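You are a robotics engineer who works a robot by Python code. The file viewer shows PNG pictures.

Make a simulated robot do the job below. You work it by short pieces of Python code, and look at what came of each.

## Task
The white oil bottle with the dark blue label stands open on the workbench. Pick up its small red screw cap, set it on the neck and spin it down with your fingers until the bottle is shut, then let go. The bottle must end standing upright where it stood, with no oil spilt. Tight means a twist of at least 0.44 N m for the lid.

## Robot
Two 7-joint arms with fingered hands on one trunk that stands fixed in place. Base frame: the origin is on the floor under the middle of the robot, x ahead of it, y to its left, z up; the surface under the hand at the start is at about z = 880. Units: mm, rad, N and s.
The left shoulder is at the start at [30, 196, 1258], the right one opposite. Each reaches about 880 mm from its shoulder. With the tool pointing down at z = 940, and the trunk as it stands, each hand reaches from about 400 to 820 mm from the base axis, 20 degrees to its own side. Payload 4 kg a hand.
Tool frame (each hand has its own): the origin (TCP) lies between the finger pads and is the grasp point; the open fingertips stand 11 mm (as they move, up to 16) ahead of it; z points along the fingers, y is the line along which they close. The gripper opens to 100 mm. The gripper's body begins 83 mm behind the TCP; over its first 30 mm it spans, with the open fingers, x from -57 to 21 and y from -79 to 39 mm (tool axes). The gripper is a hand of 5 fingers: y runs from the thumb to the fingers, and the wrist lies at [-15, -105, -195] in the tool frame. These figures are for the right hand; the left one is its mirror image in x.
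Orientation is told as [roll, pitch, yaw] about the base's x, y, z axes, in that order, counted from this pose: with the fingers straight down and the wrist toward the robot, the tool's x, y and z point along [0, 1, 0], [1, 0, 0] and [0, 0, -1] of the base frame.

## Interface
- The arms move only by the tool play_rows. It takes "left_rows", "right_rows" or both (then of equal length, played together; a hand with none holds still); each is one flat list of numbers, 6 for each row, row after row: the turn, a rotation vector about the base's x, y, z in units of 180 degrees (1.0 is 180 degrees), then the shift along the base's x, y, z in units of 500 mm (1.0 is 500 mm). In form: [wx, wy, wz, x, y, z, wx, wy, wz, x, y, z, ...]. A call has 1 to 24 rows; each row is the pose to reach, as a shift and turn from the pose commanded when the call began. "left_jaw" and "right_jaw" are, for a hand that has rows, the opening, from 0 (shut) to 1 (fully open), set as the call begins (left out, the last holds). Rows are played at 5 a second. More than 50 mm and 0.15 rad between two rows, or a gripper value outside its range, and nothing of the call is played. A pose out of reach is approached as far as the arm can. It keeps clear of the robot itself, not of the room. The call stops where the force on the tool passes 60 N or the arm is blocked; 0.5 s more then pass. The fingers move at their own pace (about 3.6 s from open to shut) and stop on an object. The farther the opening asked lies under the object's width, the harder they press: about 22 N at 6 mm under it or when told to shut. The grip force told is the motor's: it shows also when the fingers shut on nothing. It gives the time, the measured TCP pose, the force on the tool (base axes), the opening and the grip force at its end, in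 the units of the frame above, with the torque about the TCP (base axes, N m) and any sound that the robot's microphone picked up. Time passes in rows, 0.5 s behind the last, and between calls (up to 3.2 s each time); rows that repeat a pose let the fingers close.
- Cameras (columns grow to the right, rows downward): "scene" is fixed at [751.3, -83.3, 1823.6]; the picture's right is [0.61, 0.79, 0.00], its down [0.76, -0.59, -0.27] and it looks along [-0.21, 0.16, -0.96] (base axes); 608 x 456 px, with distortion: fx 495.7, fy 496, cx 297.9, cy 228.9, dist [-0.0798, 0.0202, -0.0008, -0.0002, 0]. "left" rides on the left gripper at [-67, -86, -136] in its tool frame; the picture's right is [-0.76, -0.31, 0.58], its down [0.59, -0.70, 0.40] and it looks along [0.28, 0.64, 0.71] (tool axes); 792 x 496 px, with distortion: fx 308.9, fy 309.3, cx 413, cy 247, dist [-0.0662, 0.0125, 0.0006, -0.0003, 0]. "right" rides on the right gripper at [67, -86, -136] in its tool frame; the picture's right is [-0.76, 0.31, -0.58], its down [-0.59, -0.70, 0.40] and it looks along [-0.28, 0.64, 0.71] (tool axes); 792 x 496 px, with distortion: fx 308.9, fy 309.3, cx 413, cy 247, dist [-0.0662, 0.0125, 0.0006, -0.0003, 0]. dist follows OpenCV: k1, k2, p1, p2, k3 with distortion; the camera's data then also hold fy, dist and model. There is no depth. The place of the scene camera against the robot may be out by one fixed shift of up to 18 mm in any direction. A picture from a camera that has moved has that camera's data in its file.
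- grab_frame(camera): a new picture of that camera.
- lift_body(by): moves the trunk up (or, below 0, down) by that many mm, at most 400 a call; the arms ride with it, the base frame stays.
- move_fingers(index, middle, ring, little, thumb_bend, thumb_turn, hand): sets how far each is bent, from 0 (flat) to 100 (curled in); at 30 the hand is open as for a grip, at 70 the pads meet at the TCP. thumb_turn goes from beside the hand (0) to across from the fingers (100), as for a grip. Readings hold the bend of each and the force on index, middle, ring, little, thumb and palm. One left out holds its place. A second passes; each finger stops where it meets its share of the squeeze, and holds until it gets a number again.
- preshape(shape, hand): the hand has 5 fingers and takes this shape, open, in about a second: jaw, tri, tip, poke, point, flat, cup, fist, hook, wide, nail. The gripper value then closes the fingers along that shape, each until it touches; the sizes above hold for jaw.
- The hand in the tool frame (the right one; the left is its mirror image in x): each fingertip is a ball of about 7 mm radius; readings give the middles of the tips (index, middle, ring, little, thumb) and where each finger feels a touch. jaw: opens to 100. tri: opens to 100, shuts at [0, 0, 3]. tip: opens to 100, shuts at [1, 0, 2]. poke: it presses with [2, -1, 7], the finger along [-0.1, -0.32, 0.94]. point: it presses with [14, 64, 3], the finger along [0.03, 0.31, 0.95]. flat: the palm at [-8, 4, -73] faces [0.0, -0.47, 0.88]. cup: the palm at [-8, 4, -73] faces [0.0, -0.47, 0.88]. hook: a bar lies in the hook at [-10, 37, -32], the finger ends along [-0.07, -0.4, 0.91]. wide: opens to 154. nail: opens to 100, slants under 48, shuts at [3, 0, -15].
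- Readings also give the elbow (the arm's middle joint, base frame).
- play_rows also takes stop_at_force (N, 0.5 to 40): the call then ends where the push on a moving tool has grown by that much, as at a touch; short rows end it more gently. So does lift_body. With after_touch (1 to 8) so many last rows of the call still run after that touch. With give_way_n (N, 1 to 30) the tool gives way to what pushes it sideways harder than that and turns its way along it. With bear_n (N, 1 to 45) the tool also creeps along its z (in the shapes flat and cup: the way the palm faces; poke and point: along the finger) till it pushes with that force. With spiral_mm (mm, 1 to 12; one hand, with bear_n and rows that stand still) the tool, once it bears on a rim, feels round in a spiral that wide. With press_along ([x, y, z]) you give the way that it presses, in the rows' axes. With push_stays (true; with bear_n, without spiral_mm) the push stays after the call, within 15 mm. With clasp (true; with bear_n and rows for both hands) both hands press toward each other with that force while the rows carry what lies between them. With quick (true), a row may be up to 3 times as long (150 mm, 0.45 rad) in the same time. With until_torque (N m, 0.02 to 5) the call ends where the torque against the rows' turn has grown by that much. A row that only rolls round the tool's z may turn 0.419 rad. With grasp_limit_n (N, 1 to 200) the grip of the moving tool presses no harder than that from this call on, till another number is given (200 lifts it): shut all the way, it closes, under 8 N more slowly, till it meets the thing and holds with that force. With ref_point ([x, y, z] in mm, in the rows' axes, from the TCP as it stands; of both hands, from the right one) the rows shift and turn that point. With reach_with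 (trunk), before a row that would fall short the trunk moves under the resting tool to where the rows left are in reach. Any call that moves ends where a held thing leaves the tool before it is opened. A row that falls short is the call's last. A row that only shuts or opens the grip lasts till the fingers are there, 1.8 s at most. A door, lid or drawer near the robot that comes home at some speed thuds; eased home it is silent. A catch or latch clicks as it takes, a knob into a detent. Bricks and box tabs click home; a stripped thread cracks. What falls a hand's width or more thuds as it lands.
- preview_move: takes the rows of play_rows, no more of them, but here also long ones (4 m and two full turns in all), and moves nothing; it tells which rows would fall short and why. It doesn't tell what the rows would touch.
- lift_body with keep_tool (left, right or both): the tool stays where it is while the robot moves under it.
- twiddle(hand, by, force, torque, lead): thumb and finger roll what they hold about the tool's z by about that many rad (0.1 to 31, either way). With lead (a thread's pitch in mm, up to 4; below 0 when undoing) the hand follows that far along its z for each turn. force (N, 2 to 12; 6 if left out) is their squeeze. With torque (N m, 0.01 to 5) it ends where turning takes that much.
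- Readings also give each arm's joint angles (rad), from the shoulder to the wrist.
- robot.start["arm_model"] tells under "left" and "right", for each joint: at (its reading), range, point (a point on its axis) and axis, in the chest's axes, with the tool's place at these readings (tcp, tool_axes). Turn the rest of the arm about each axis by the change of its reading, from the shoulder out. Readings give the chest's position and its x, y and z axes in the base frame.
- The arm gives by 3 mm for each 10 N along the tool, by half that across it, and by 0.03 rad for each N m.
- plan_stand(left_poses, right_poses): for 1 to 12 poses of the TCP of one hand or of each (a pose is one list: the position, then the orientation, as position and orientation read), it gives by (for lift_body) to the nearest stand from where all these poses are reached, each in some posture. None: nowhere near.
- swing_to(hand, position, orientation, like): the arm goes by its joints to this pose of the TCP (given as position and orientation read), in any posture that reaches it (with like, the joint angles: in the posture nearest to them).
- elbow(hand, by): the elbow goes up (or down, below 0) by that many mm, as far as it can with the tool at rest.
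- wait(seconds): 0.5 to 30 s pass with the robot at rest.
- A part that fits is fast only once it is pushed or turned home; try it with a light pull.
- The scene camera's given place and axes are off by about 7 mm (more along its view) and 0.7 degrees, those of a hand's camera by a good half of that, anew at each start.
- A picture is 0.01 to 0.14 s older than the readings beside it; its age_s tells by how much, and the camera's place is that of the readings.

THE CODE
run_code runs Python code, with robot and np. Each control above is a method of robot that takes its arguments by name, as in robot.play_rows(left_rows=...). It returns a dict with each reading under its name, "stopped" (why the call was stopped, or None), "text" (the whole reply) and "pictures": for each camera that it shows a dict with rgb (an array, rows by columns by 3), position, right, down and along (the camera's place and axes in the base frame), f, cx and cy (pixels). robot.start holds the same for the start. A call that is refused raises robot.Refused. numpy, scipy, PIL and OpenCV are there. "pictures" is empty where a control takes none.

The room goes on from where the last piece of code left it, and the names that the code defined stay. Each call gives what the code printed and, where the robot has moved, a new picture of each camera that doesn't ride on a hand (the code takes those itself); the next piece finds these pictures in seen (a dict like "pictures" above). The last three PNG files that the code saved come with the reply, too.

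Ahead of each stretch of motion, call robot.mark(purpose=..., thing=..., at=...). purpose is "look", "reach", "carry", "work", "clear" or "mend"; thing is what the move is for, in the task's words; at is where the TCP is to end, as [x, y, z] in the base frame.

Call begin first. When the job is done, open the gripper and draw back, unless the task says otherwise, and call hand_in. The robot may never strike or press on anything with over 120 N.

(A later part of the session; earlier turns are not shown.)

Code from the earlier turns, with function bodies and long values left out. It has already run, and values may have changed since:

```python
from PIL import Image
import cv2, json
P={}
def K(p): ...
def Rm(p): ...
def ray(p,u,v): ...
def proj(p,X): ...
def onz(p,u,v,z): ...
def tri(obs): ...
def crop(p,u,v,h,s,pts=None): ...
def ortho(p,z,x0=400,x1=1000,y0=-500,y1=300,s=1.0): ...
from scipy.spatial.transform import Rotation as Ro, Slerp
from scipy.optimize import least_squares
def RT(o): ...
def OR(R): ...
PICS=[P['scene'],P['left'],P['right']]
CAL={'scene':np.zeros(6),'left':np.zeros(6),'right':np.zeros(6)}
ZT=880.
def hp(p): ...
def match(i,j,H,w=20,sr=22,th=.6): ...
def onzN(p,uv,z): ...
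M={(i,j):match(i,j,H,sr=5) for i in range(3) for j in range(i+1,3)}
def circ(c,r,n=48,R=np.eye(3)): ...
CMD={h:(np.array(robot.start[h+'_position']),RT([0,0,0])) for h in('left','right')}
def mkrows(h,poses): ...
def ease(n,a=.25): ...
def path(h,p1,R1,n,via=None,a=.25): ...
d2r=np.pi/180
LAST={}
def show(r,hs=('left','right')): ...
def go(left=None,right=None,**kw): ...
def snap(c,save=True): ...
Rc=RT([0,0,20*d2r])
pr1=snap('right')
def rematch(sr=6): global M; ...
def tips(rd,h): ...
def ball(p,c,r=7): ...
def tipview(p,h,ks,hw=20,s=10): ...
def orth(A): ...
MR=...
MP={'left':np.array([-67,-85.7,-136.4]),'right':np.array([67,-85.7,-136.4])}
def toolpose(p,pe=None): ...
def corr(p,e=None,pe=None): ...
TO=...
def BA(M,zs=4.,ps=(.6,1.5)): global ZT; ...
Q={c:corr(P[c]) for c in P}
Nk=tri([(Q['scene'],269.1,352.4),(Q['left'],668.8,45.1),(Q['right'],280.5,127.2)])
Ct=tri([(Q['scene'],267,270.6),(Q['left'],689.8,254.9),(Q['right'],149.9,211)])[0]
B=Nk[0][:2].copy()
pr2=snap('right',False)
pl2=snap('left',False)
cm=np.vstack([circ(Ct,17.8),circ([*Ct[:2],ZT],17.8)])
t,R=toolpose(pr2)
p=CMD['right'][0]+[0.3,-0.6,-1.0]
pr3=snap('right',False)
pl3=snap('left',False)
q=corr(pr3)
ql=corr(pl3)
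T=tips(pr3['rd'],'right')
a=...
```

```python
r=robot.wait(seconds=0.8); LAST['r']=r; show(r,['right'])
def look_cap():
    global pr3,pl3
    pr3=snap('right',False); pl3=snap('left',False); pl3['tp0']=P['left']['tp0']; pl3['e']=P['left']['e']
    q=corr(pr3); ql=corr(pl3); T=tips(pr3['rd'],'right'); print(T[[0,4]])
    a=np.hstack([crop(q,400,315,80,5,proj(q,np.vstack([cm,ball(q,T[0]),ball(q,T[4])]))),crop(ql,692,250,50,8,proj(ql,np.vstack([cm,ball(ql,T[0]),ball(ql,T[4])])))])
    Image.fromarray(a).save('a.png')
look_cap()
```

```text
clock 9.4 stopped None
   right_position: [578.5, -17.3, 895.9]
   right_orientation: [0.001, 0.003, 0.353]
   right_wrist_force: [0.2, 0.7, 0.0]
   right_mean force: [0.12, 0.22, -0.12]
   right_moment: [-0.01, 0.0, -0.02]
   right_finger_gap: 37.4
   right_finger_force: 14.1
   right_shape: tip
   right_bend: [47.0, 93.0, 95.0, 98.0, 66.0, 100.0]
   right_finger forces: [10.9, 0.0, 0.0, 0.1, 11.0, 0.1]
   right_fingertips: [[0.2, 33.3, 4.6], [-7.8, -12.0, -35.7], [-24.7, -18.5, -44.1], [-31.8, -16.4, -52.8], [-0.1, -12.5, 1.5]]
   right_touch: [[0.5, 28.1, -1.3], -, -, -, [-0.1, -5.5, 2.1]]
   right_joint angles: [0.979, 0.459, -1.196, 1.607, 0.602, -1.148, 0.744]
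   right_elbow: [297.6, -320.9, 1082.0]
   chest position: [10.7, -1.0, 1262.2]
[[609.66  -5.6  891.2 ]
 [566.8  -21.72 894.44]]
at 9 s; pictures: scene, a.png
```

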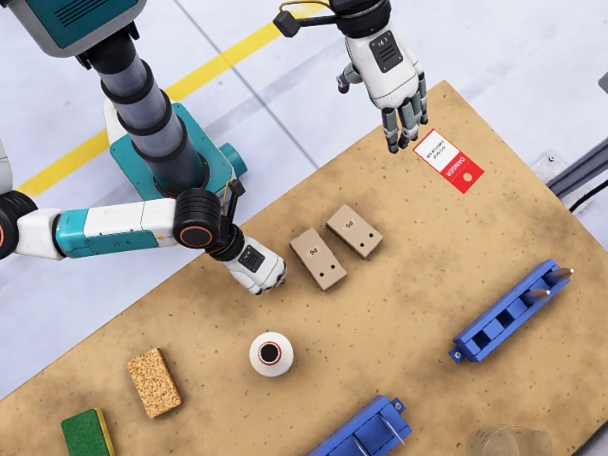

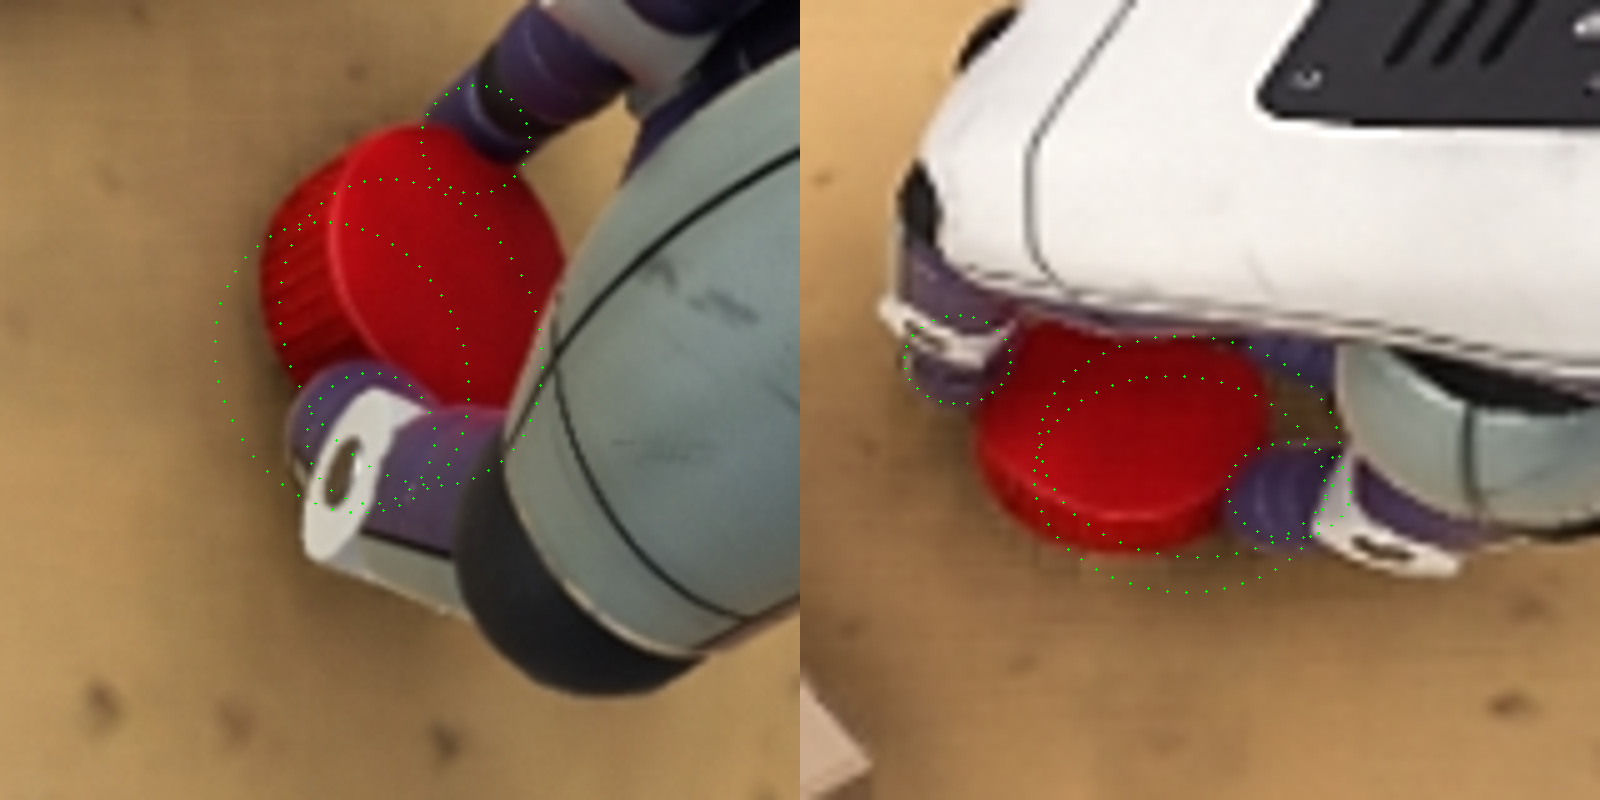

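```python
from scipy.ndimage import map_coordinates
def capR(a,b): return Ro.from_rotvec([a,b,0]).as_matrix()
def capmodel(x,r=17.7,h=15.,n=96):
    R=capR(x[3],x[4]); return circ(x[:3],r,n,R),circ(x[:3]-h*R[:,2],r,n,R)
def sdist(poly,pts):
    hull=cv2.convexHull(poly.astype('f4')); return np.array([cv2.pointPolygonTest(hull,(float(a),float(b)),True) for a,b in pts])
def sd2(poly,pts):
    from scipy.spatial import ConvexHull
    E=ConvexHull(poly).equations; return (pts@E[:,:2].T+E[:,2]).max(1)
t,R=toolpose(pr3); c0=t+R@[0,11.3,-1.4]; print(c0)
q=corr(pr3); ql=corr(pl3)
m=np.vstack(capmodel(np.r_[c0,0,0]))
Image.fromarray(np.hstack([crop(q,405,292,40,10,proj(q,m)),crop(ql,682,252,25,16,proj(ql,m))])).save('a.png')
```

```text
[588.85 -12.99 897.05]
at 9 s; pictures: a.png
```

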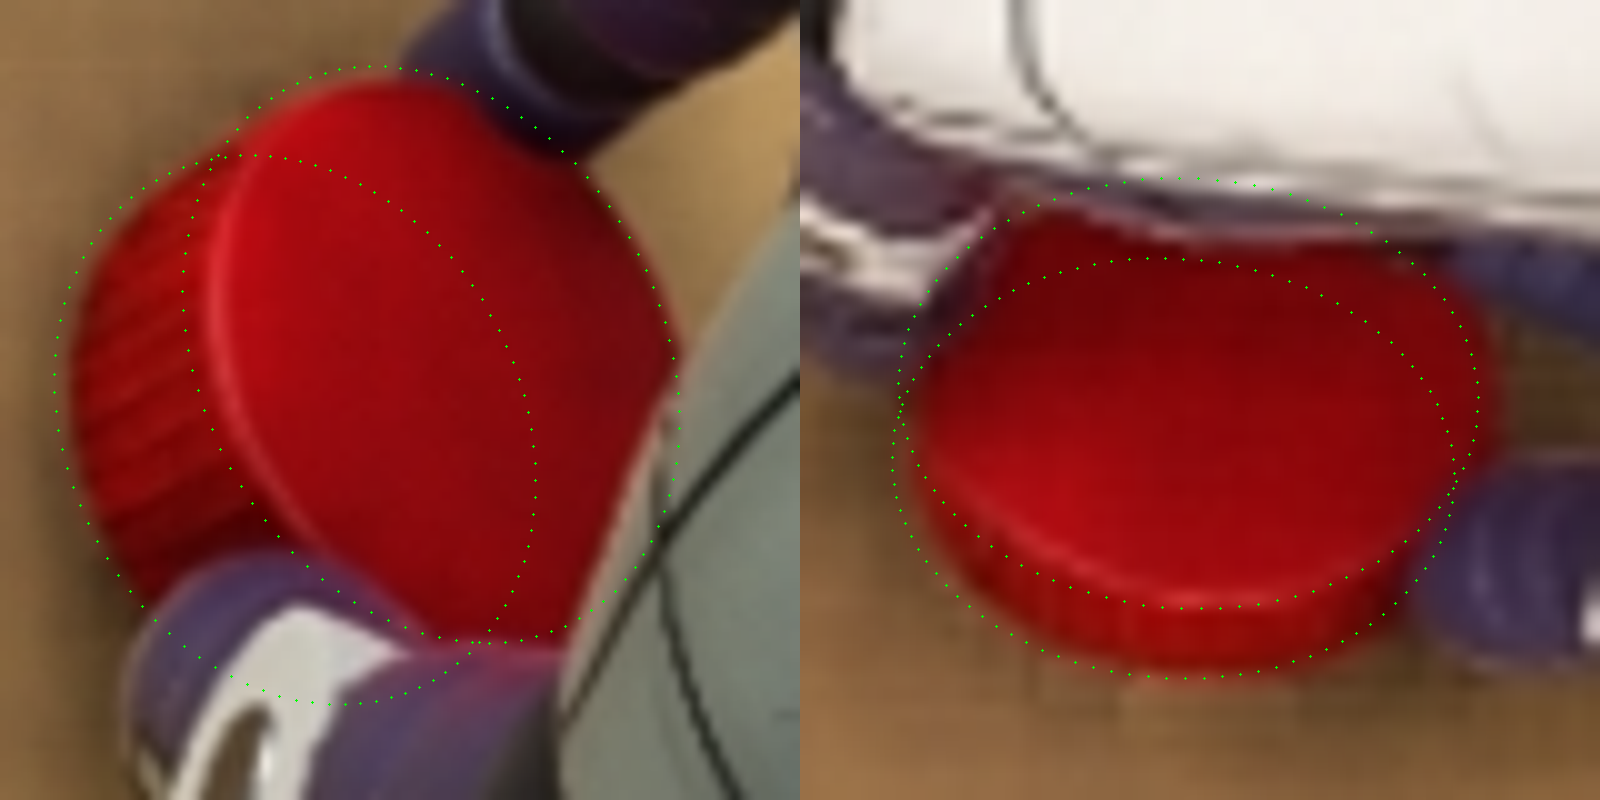

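```python
capT=np.array([-0.5,10.6,-1.4])
th=70; Rg=RT([-80*d2r,0,(90-th)*d2r]); hz=np.array([np.cos(th*d2r),-np.sin(th*d2r),0]); G=np.array([*B,980.])-2*hz
hov=np.array([*B,1069.6+15+18])-Rc@capT
n=20
pR=path('right',hov,Rc,16,via=[[579,-17,1100],[590,-25,1150],[670,-80,1135]]); 
pR=path('right',hov,Rc,n,via=[[579,-17,1100],[590,-25,1150],[670,-80,1135]])
pL=path('left',G-70*hz+[0,0,8],Rg,n,via=[[600,230,1080],[650,100,1005]])
def handpts(h,p,R):
    s=1 if h=='right' else -1
    box=[[x,y,z] for x in(-58,-17,24) for (y,z) in((-68,5),(67,5),(45,-60),(-60,-60),(-80,-120),(20,-110))]
    pts=np.array(box+[[67,-86,-136],[-15,-105,-195],[-15,-60,-145]],float)*[s,1,1]; rad=np.array([0]*len(box)+[25,50,45])
    return p+pts@R.T,rad
for (a,Ra),(b,Rb) in zip(pR,pL):
    A,ra=handpts('right',a,Ra);Bb,rb=handpts('left',b,Rb)
    D=np.linalg.norm(A[:,None]-Bb[None],axis=2)-ra[:,None]-rb[None]
    def db(X): return np.hypot(np.maximum(0,np.linalg.norm(X[:,:2]-B,axis=1)-np.where(X[:,2]>1045,18,35)),np.maximum(0,X[:,2]-1070)).min()
    print(a,b,round(D.min()),round(db(A)),round(db(Bb)),round((Bb[:,2]-rb).min()))
print(robot.preview_move(left_rows=mkrows('left',pL),right_rows=mkrows('right',pR))['text'])
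```

```text
[579.59 -16.7  895.61] [ 552.12  205.16 1203.33] 209 35 306 1198
[579.58 -16.72 902.53] [ 554.92  206.33 1196.22] 200 35 303 1189
[579.59 -16.76 914.07] [ 559.71  207.57 1184.31] 186 35 300 1174
[579.66 -16.88 930.22] [ 566.65  207.7  1167.65] 168 35 294 1153
[579.92 -17.13 950.99] [ 575.88  205.   1146.55] 149 35 284 1126
[580.48 -17.6  974.06] [ 586.35  198.19 1124.02] 135 34 273 1098
[581.48 -18.38 997.1 ] [ 596.82  187.63 1102.97] 129 33 259 1071
[ 583.11  -19.6  1020.09] [ 607.08  173.86 1083.75] 126 31 244 1047
[ 585.69  -21.47 1042.94] [ 617.01  157.47 1066.5 ] 111 28 228 1025
[ 589.74  -24.37 1065.46] [ 626.53  139.04 1051.2 ] 105 40 211 1006
[ 596.15  -28.9  1087.13] [ 635.64  119.01 1037.76] 107 34 194 989
[ 606.3   -36.04 1106.5 ] [ 644.35   97.76 1026.04] 114 38 173 974
[ 621.25  -46.49 1120.38] [ 652.67   75.54 1015.92] 118 46 140 961
[ 639.46  -59.22 1126.13] [ 660.64   52.58 1007.31] 120 51 121 951
[ 658.28  -72.4  1124.86] [ 668.27   29.02 1000.11] 118 51 102 943
[ 674.64  -83.94 1119.42] [674.88   7.42 994.79] 112 49 85 937
[ 686.66  -92.48 1112.86] [679.85  -9.61 991.41] 106 48 72 933
[ 694.67  -98.24 1106.88] [683.32 -21.86 989.38] 100 48 64 931
[ 699.13 -101.49 1102.7 ] [685.36 -29.25 988.33] 96 48 59 930
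[ 700.54 -102.53 1101.2 ] [686.04 -31.72 988.  ] 94 48 57 930
every row is in reach
left fingertips at the last pose, as now bent (base frame): [[736.0, -15.0, 994.0], [739.0, -15.0, 977.0], [737.0, -8.0, 961.0], [725.0, 12.0, 950.0], [631.0, -55.0, 988.0]]
right fingertips at the last pose, as now bent (base frame): [[731.0, -91.0, 1098.0], [690.0, -114.0, 1138.0], [691.0, -131.0, 1146.0], [695.0, -138.0, 1155.0], [688.0, -106.0, 1100.0]]
at 9 s; pictures: scene
```

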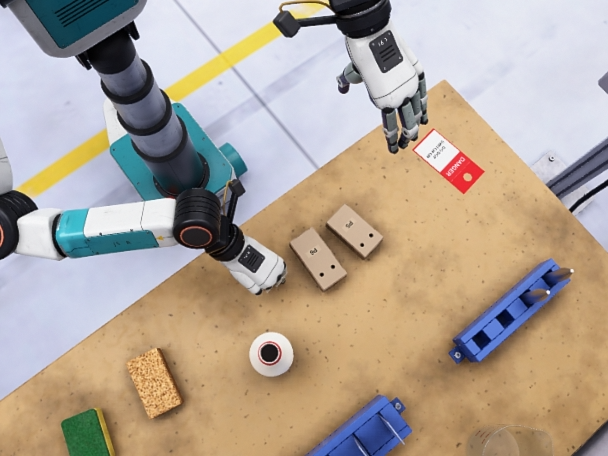

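```python
robot.mark(purpose='carry',thing='small red screw cap',at=[float(x) for x in hov])
r=go(left=pL,right=pR)
pr4=snap('right'); pl4=snap('left')
```

```text
clock 14.5 stopped None
   left_position: [686.5, -31.7, 988.9]
   left_orientation: [-1.392, -0.001, 0.351]
   left_wrist_force: [0.1, 0.7, -0.7]
   left_moment: [-0.01, 0.0, -0.02]
   left_finger_gap: 100.0
   left_finger_force: 0.1
   left_shape: jaw
   left_bend: [30.0, 30.0, 30.0, 30.0, 30.0, 98.0]
   left_finger forces: [0.0, 0.0, 0.0, 0.0, 0.1, 0.0]
   left_fingertips: [[-6.4, 55.0, 0.4], [10.7, 57.3, 3.6], [27.9, 58.4, 0.3], [42.5, 52.3, -20.9], [0.1, -58.3, 3.0]]
   left_joint angles: [0.557, 0.134, -0.447, 1.342, 0.784, -0.374, 1.018]
   left_elbow: [224.1, 228.9, 975.1]
   right_position: [699.5, -103.2, 1103.0]
   right_orientation: [0.001, 0.003, 0.353]
   right_wrist_force: [0.0, 0.4, -1.3]
   right_moment: [-0.01, 0.01, 0.0]
   right_finger_gap: 36.4
   right_finger_force: 13.9
   right_shape: tip
   right_bend: [48.0, 100.0, 100.0, 100.0, 66.0, 100.0]
   right_finger forces: [11.2, 0.0, 0.1, 0.0, 11.4, 0.0]
   right_fingertips: [[0.2, 33.3, 4.6], [-7.5, -15.1, -49.1], [-22.1, -19.0, -55.1], [-32.5, -16.9, -63.1], [0.2, -11.5, 3.3]]
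   right_touch: [[-0.4, 29.3, 0.3], -, -, -, [-0.2, -6.6, 2.0]]
   right_joint angles: [1.379, 0.422, -1.005, 1.201, 1.004, -1.3, 0.291]
   right_elbow: [350.0, -311.7, 1201.2]
   left joints allow a turn about the tool's z of: [0.175, -2.094]
   right joints allow a turn about the tool's z of: [1.571, -0.873]
   chest position: [10.8, 0.1, 1257.2]
at 15 s; pictures: scene, right.png, left.png
```

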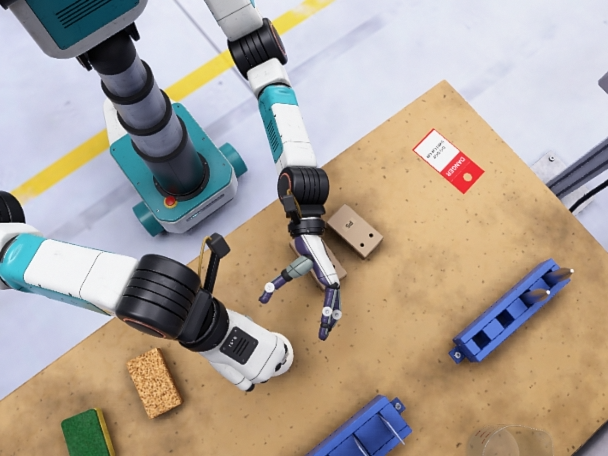

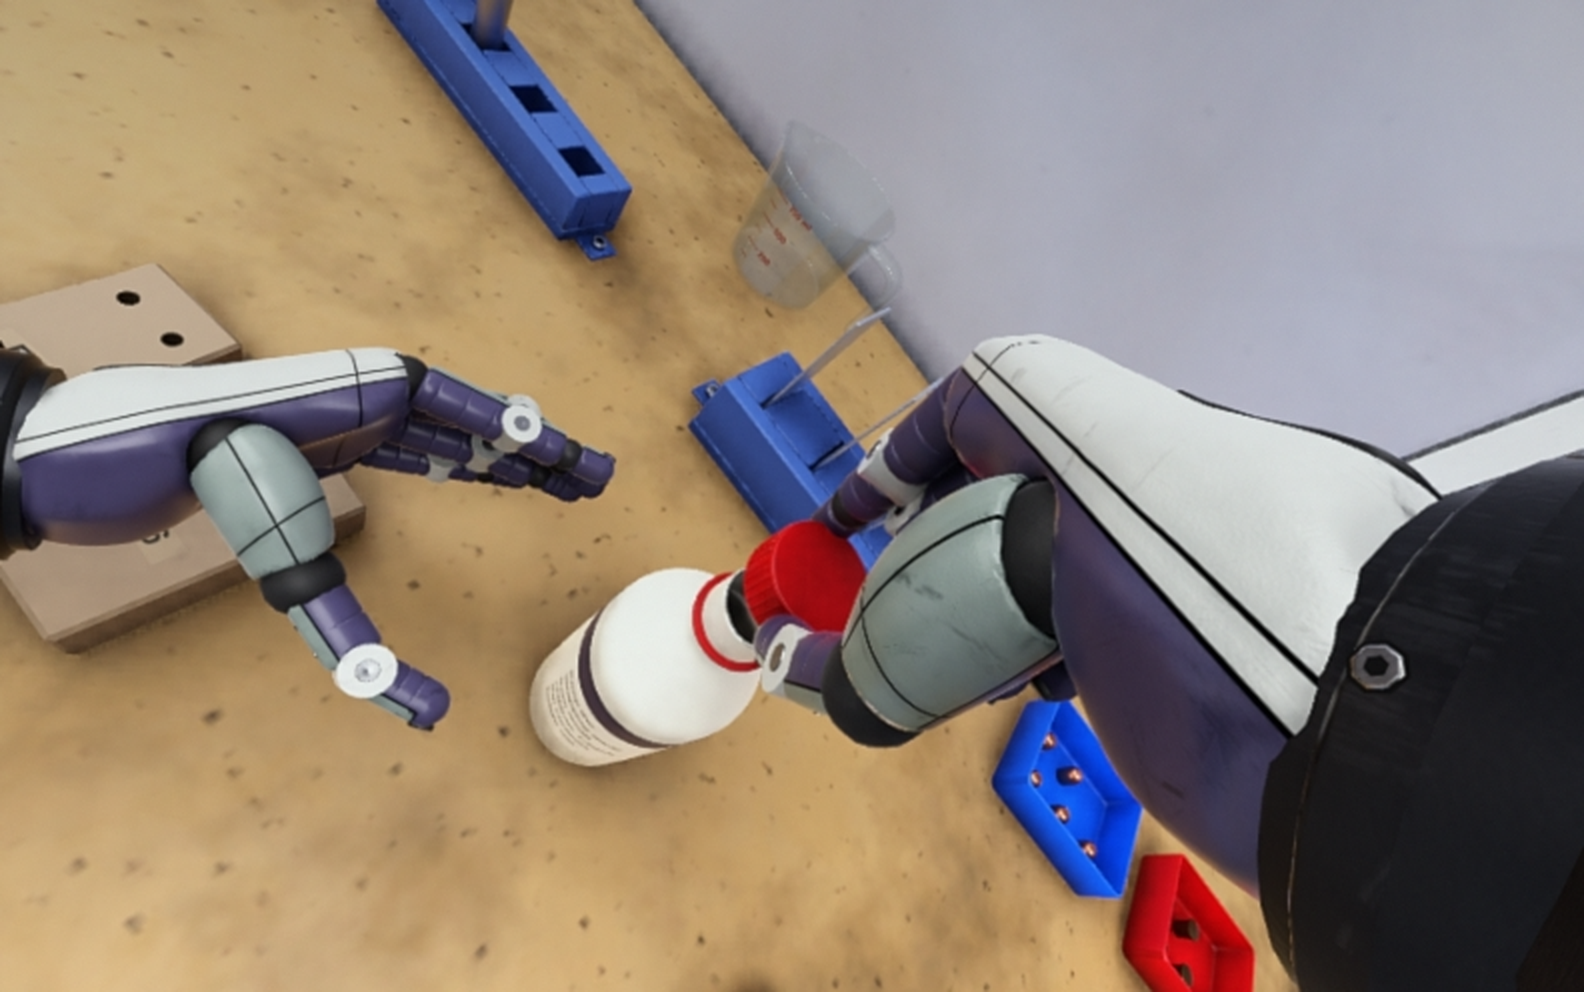

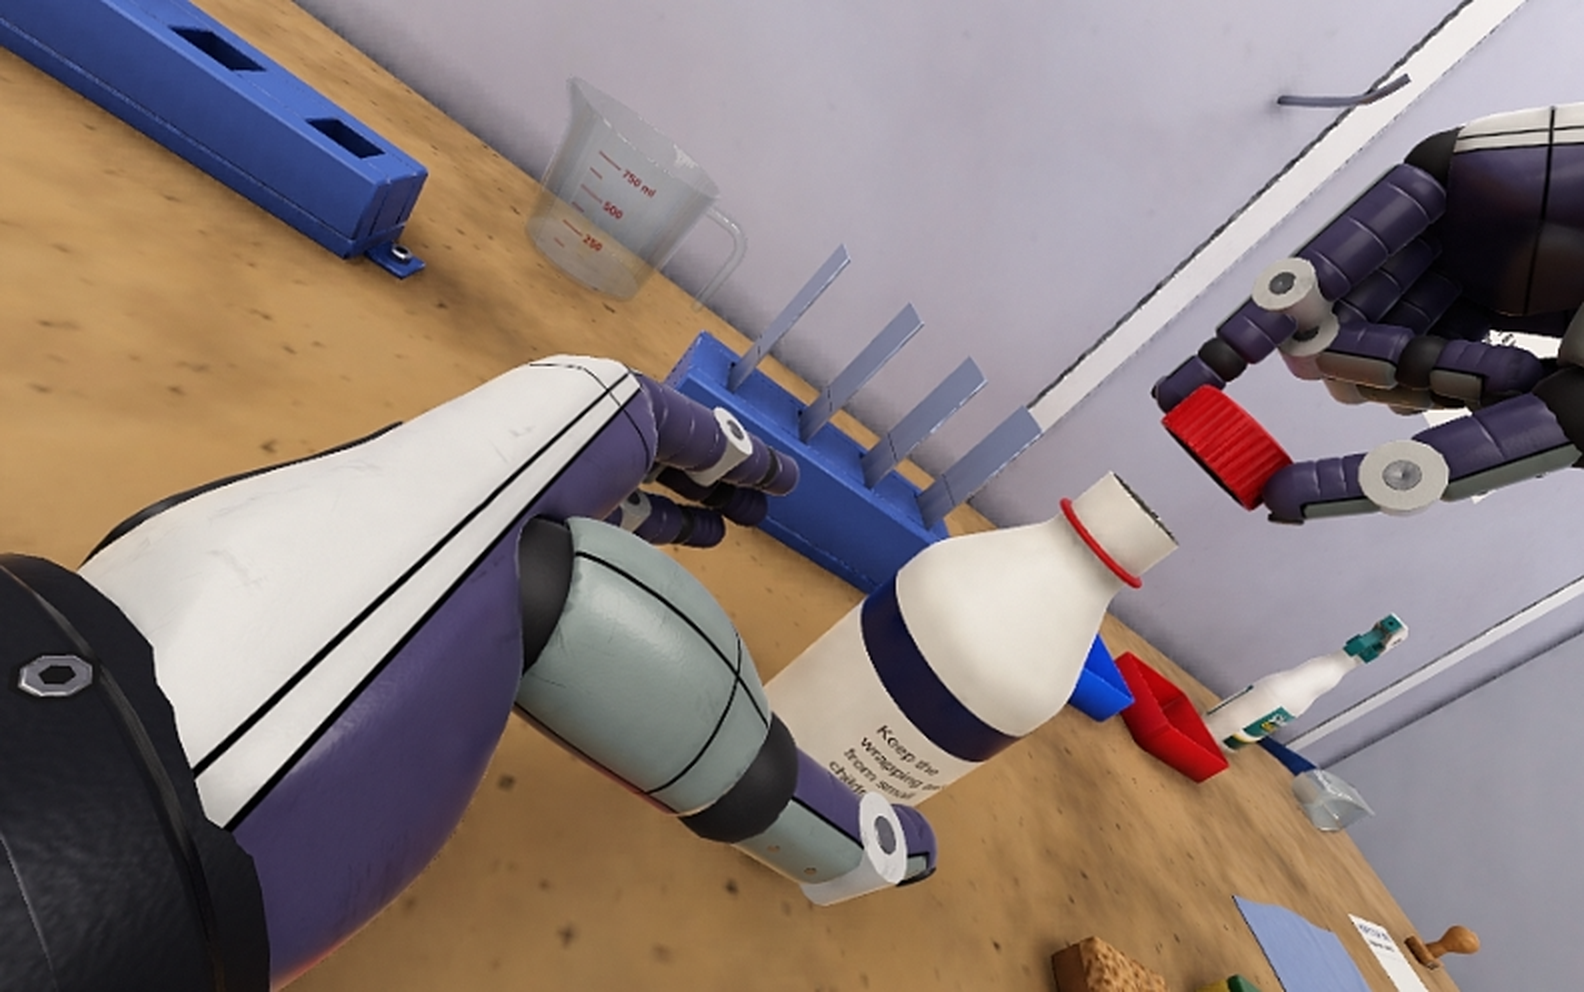

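```python
def virt(q,target,half=50,size=800):
    # upright virtual pinhole view from the same place, aimed at target; half = mm at the target
    a=np.array(target,float)-q['position']; D=np.linalg.norm(a); a/=D
    rt=np.cross(a,[0,0,1.]); rt/=np.linalg.norm(rt); dn=np.cross(a,rt); f=size/2/half*D
    v=dict(position=q['position'],right=rt,down=dn,along=a,f=f,fy=f,cx=size/2,cy=size/2,dist=np.zeros(5))
    U,V=np.meshgrid(np.arange(size),np.arange(size))
    c=(np.stack([(U-size/2)/f,(V-size/2)/f,np.ones_like(U)],-1)@Rm(v))@Rm(q).T
    x,y=c[...,0]/c[...,2],c[...,1]/c[...,2]; r2=x*x+y*y; k1,k2,p1,p2,_=q['dist']; g=1+k1*r2+k2*r2*r2
    v['rgb']=cv2.remap(q['rgb'],((x*g+2*p1*x*y+p2*(r2+2*x*x))*q['f']+q['cx']).astype('f4'),((y*g+p1*(r2+2*y*y)+2*p2*x*y)*q['fy']+q['cy']).astype('f4'),cv2.INTER_CUBIC)
    return v
def over(v,X):
    a=v['rgb'].copy()
    for u,w in proj(v,X): cv2.circle(a,(int(round(u)),int(round(w))),1,(0,255,0),-1)
    return a
PICS+= [pr4,pl4]
rematch(6)
Q={c:corr(P[c]) for c in P}
Nk=tri([(Q['scene'],269.1,352.4),(Q['left'],668.8,45.1),(Q['right'],280.5,127.2)]);print(Nk); N=Nk[0]
def botmodel(N): return np.vstack([circ(N,15),circ(N-[0,0,17.5],17.6),circ(N-[0,0,76],34.5),circ(N-[0,0,93],34.5),circ(N-[0,0,185],34.5)])
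q=corr(pr4); ql=corr(pl4); t,R=toolpose(pr4); TL=tips(pl4['rd'],'left'); TR=tips(pr4['rd'],'right')
m=np.vstack([botmodel(N),*capmodel(np.r_[t+R@capT,0,0],n=48)])
Image.fromarray(np.hstack([over(virt(q,N-[0,-20,30],90),np.vstack([m,ball(q,TL[0]),ball(q,TL[4])])),over(virt(ql,N-[0,0,30],90),np.vstack([m,ball(ql,TR[0]),ball(ql,TR[4])]))])).save('a.png')
Image.fromarray(np.hstack([over(virt(q,N+[0,0,10],40),m),over(virt(ql,N+[0,0,10],40),m)])).save('b.png')
```

```text
{(0, 1): 229, (0, 2): 251, (0, 3): 147, (0, 4): 131, (0, 5): 28, (1, 2): 184, (1, 3): 145, (1, 4): 127, (1, 5): 26, (2, 3): 130, (2, 4): 161, (2, 5): 73, (3, 4): 92, (3, 5): 26, (4, 5): 39}
{'scene': array([ 2.33,  0.39,  5.52, -0.48,  4.98,  0.38]), 'left': array([ 4.4 , -2.  , -0.32,  0.87,  7.69, -1.92]), 'right': array([ 3.59,  3.46, -4.09,  6.74,  8.79,  6.75])} 881.794755634375 sd [0.9  0.87 1.01 0.89 1.01 1.1  0.41 0.4  0.55 1.08 1.23 1.22 0.32 0.34 0.57 1.09 0.99 1.17 0.67] med 0.08765399005723352
[[ 0.   -0.    0.   -0.    0.   -0.  ]
 [-0.03 -0.46 -0.7  -0.81  1.03 -0.42]
 [-0.27  0.25  0.45 -0.33  1.07  0.58]
 [ 0.56  0.35  0.19  0.93 -1.1  -0.17]
 [ 0.1   0.49 -0.12  0.24 -0.69  0.05]
 [-0.35 -0.63  0.17  0.36  0.45  0.56]]
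tips [-0.81  0.03 -1.29 -1.31 -1.1  -0.03  0.19  0.68  0.3   0.43 -0.42  0.57  0.03  1.42  0.69 -2.04  1.04  1.41 -0.67  0.33 -0.11 -0.39 -1.72 -0.28  0.73  0.24
 -2.    0.2 ]
(array([ 711.01,  -99.28, 1069.14]), [array([ 0.6,  0.4, -0. ]), array([-0.7, -0.6, -0.1]), array([0.1, 0.2, 0.2])])
at 15 s; pictures: a.png, b.png
```

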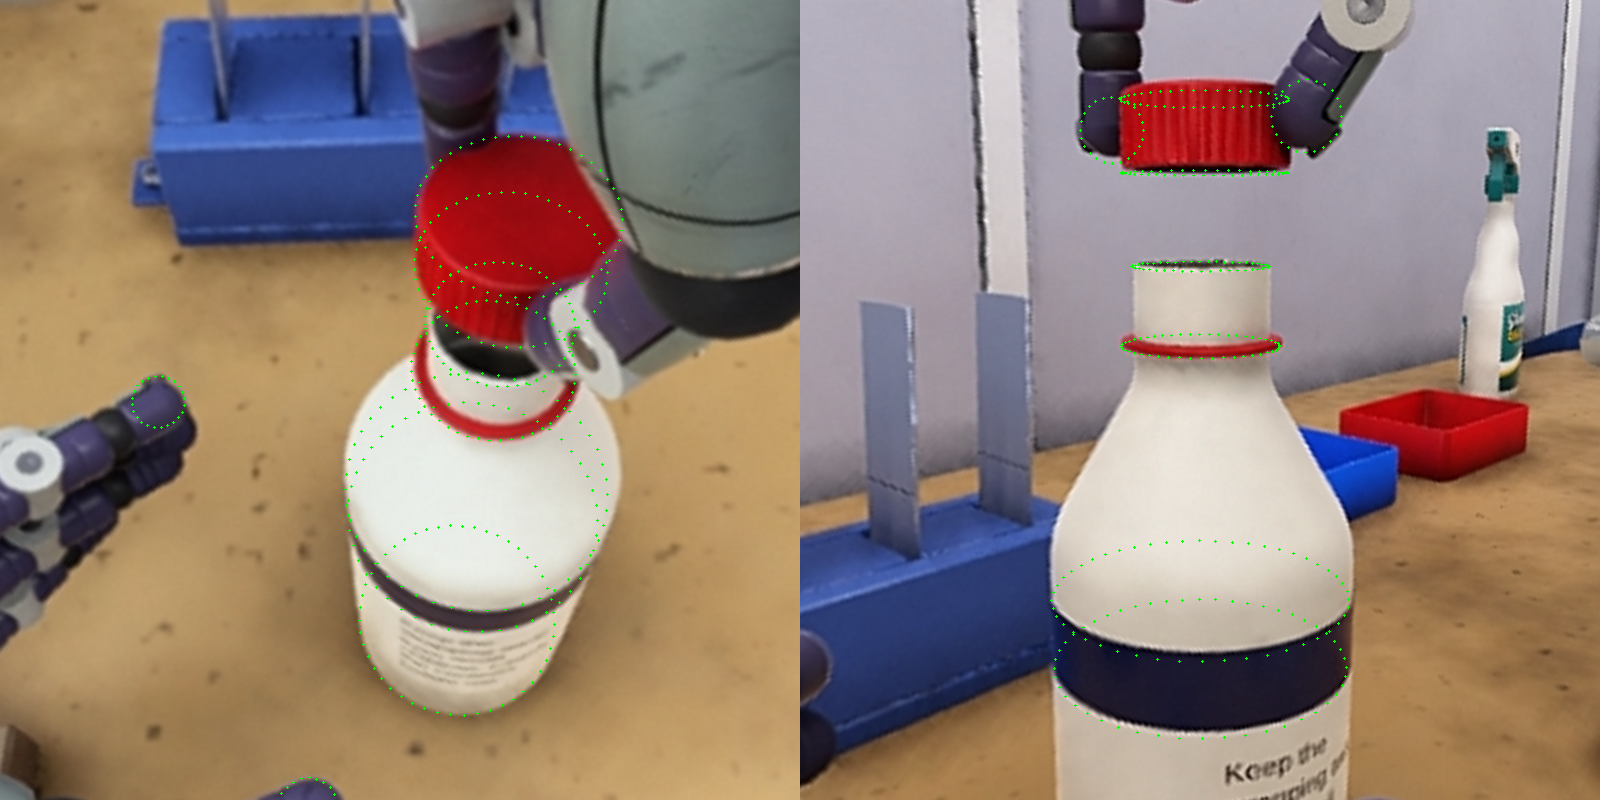

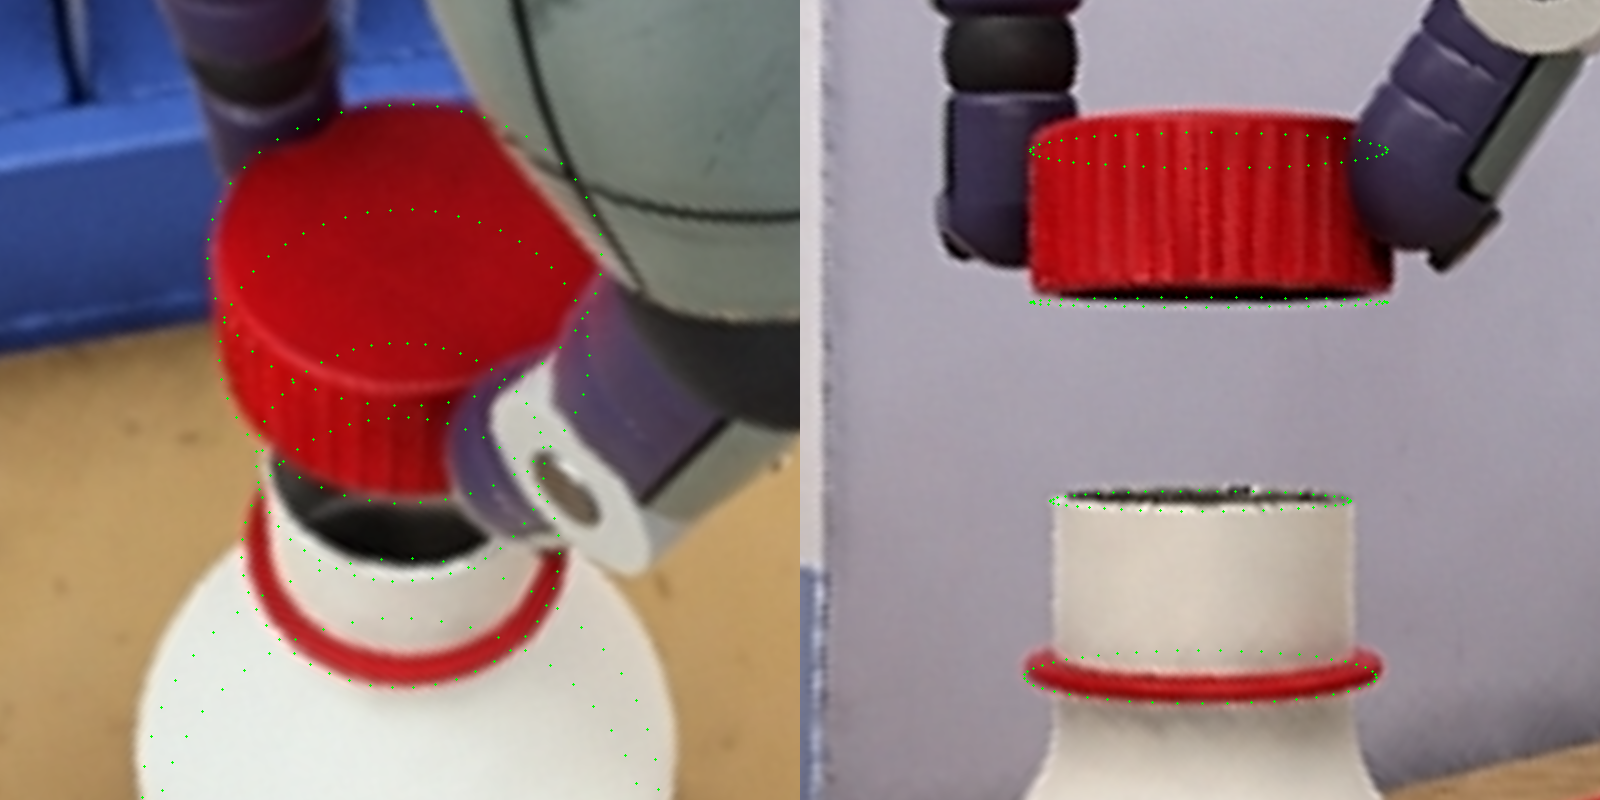

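```python
B=N[:2].copy(); N0=N.copy(); G=np.array([*B,978.])-2*hz
robot.mark(purpose='reach',thing='white oil bottle',at=[float(x) for x in G])
r=go(left=path('left',G,Rg,7,a=.35),left_jaw=0.86)
def both(save=True):
    global pr,pl,q,ql
    pr=snap('right',False); pl=snap('left',False); q=corr(pr); ql=corr(pl); t,R=toolpose(pr)
    m=np.vstack([botmodel(N),*capmodel(np.r_[t+R@capT,0,0],r=17.9,h=16,n=48)])
    Image.fromarray(np.hstack([over(virt(q,N-[0,-10,60],100),m),over(virt(ql,N-[0,0,40],100),m)])).save('a.png')
    Image.fromarray(np.hstack([over(virt(q,N+[0,0,10],40),m),over(virt(ql,N+[0,0,10],40),m)])).save('b.png')
capT=np.array([-0.5,10.5,-3.0])
both()
print(tips(r,'left')-[*B,0],np.linalg.norm(tips(r,'left')[:,:2]-B,axis=1),(tips(r,'left')[:,:2]-B)@hz[:2])
```

```text
clock 16.3 stopped None
   left_position: [708.9, -97.1, 977.6]
   left_orientation: [-1.392, -0.001, 0.351]
   left_wrist_force: [0.3, 0.0, 0.9]
   left_moment: [-0.01, 0.02, 0.01]
   left_finger_gap: 86.2
   left_finger_force: 0.0
   left_shape: jaw
   left_bend: [35.0, 36.0, 35.0, 36.0, 35.0, 98.0]
   left_finger forces: [0.0, 0.1, 0.0, 0.1, 0.1, 0.0]
   left_fingertips: [[-5.8, 50.1, 2.5], [11.1, 51.1, 3.9], [27.4, 51.5, 0.5], [43.6, 49.2, -17.3], [0.1, -51.2, 3.6]]
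   left_joint angles: [0.653, -0.017, -0.48, 1.112, 0.738, -0.279, 0.981]
   left_elbow: [252.6, 177.7, 993.2]
   left joints allow a turn about the tool's z of: [0.873, -1.745]
   chest position: [10.8, -0.1, 1257.2]
[[ 46.14  16.12 982.91]
 [ 46.53  18.   966.03]
 [ 44.77  24.01 950.6 ]
 [ 35.61  42.37 937.82]
 [-48.97 -18.74 976.81]] [48.87 49.89 50.8  55.35 52.43] [  0.63  -1.    -7.25 -27.64   0.86]
at 16 s; pictures: scene, a.png, b.png
```

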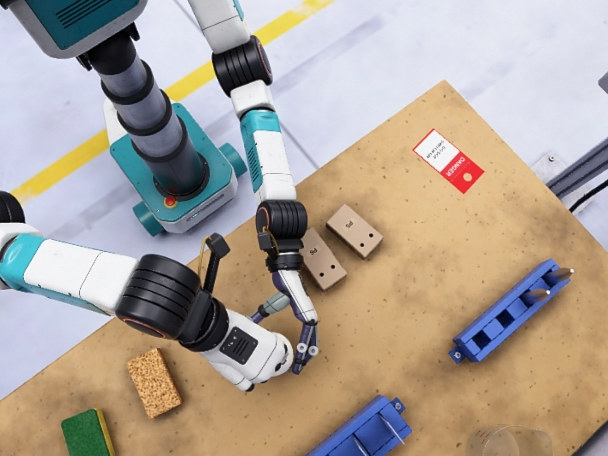

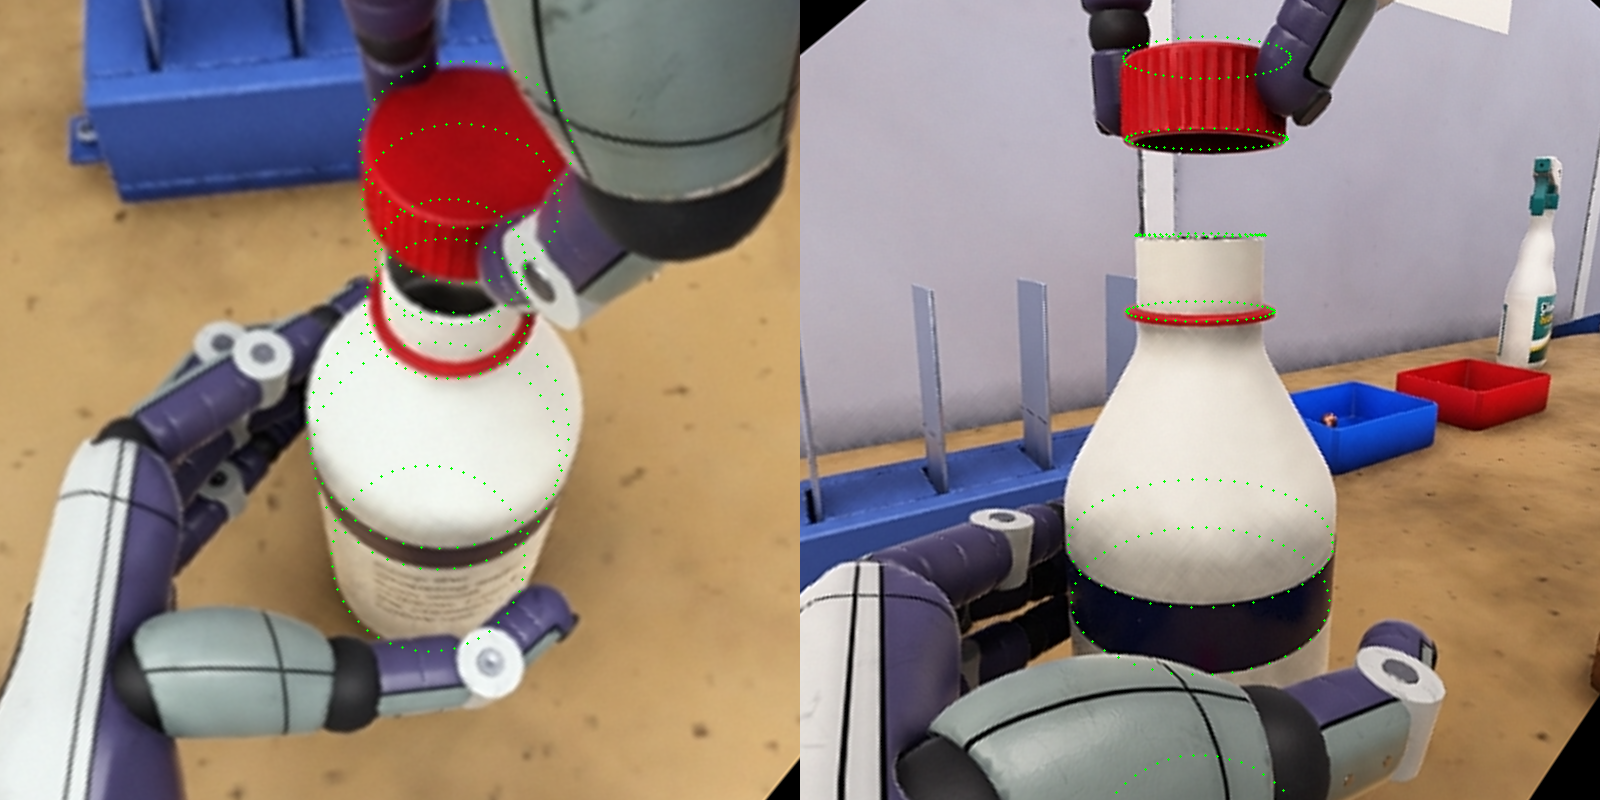

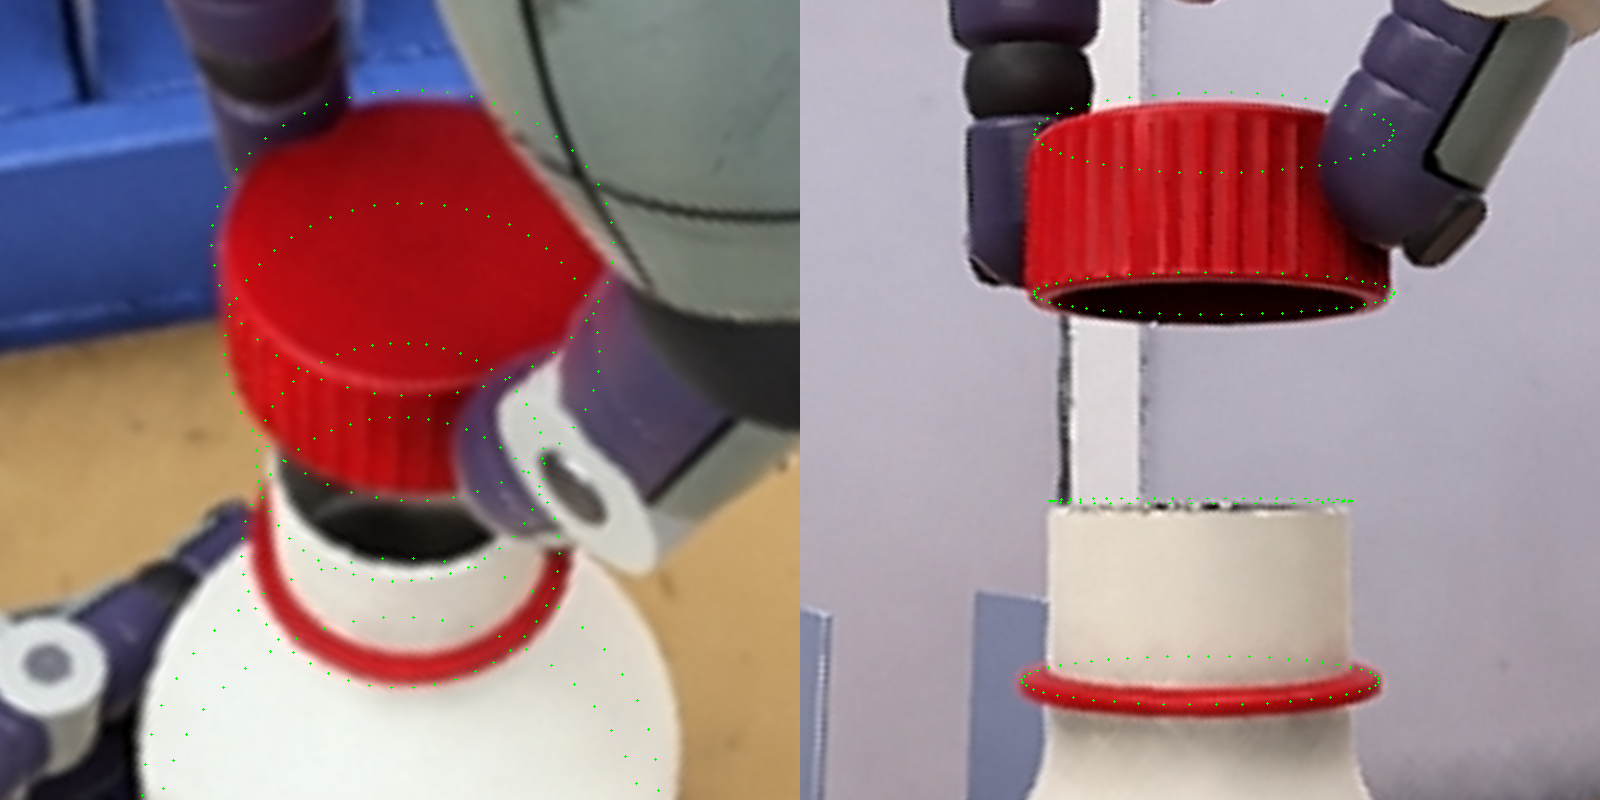

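```python
G2=G+4*hz+1.2*Rg[:,1]
robot.mark(purpose='reach',thing='white oil bottle',at=[float(x) for x in G2])
r=go(left=[((G+G2)/2+ (G2-G)*.2,Rg)]+[(G2,Rg)]*5,left_jaw=0.0,grasp_limit_n=20)
both()
```

```text
clock 17.9 stopped None
   left_position: [711.5, -101.5, 977.7]
   left_orientation: [-1.392, -0.001, 0.351]
   left_wrist_force: [-0.3, 0.2, -0.1]
   left_mean force: [0.3, 0.25, 0.46]
   left_moment: [0.03, -0.04, -0.05]
   left_finger_gap: 62.8
   left_finger_force: 20.4
   left_shape: jaw
   left_bend: [44.0, 46.0, 46.0, 48.0, 45.0, 99.0]
   left_finger forces: [10.5, 4.7, 2.4, 0.0, 17.2, 0.0]
   left_fingertips: [[-5.7, 39.2, 3.6], [11.1, 37.3, 4.0], [26.8, 36.9, -0.1], [43.3, 35.7, -13.5], [-0.3, -40.5, 3.4]]
   left_touch: [[-8.1, 32.3, -10.5], [10.4, 31.9, 4.7], [27.2, 32.8, 0.0], -, [-0.5, -35.4, 2.8]]
   left_joint angles: [0.667, -0.021, -0.489, 1.089, 0.75, -0.269, 0.976]
   left_elbow: [251.9, 173.0, 993.1]
   left joints allow a turn about the tool's z of: [0.873, -1.745]
   chest position: [10.8, 0.1, 1257.2]
at 18 s; pictures: scene, a.png, b.png
```

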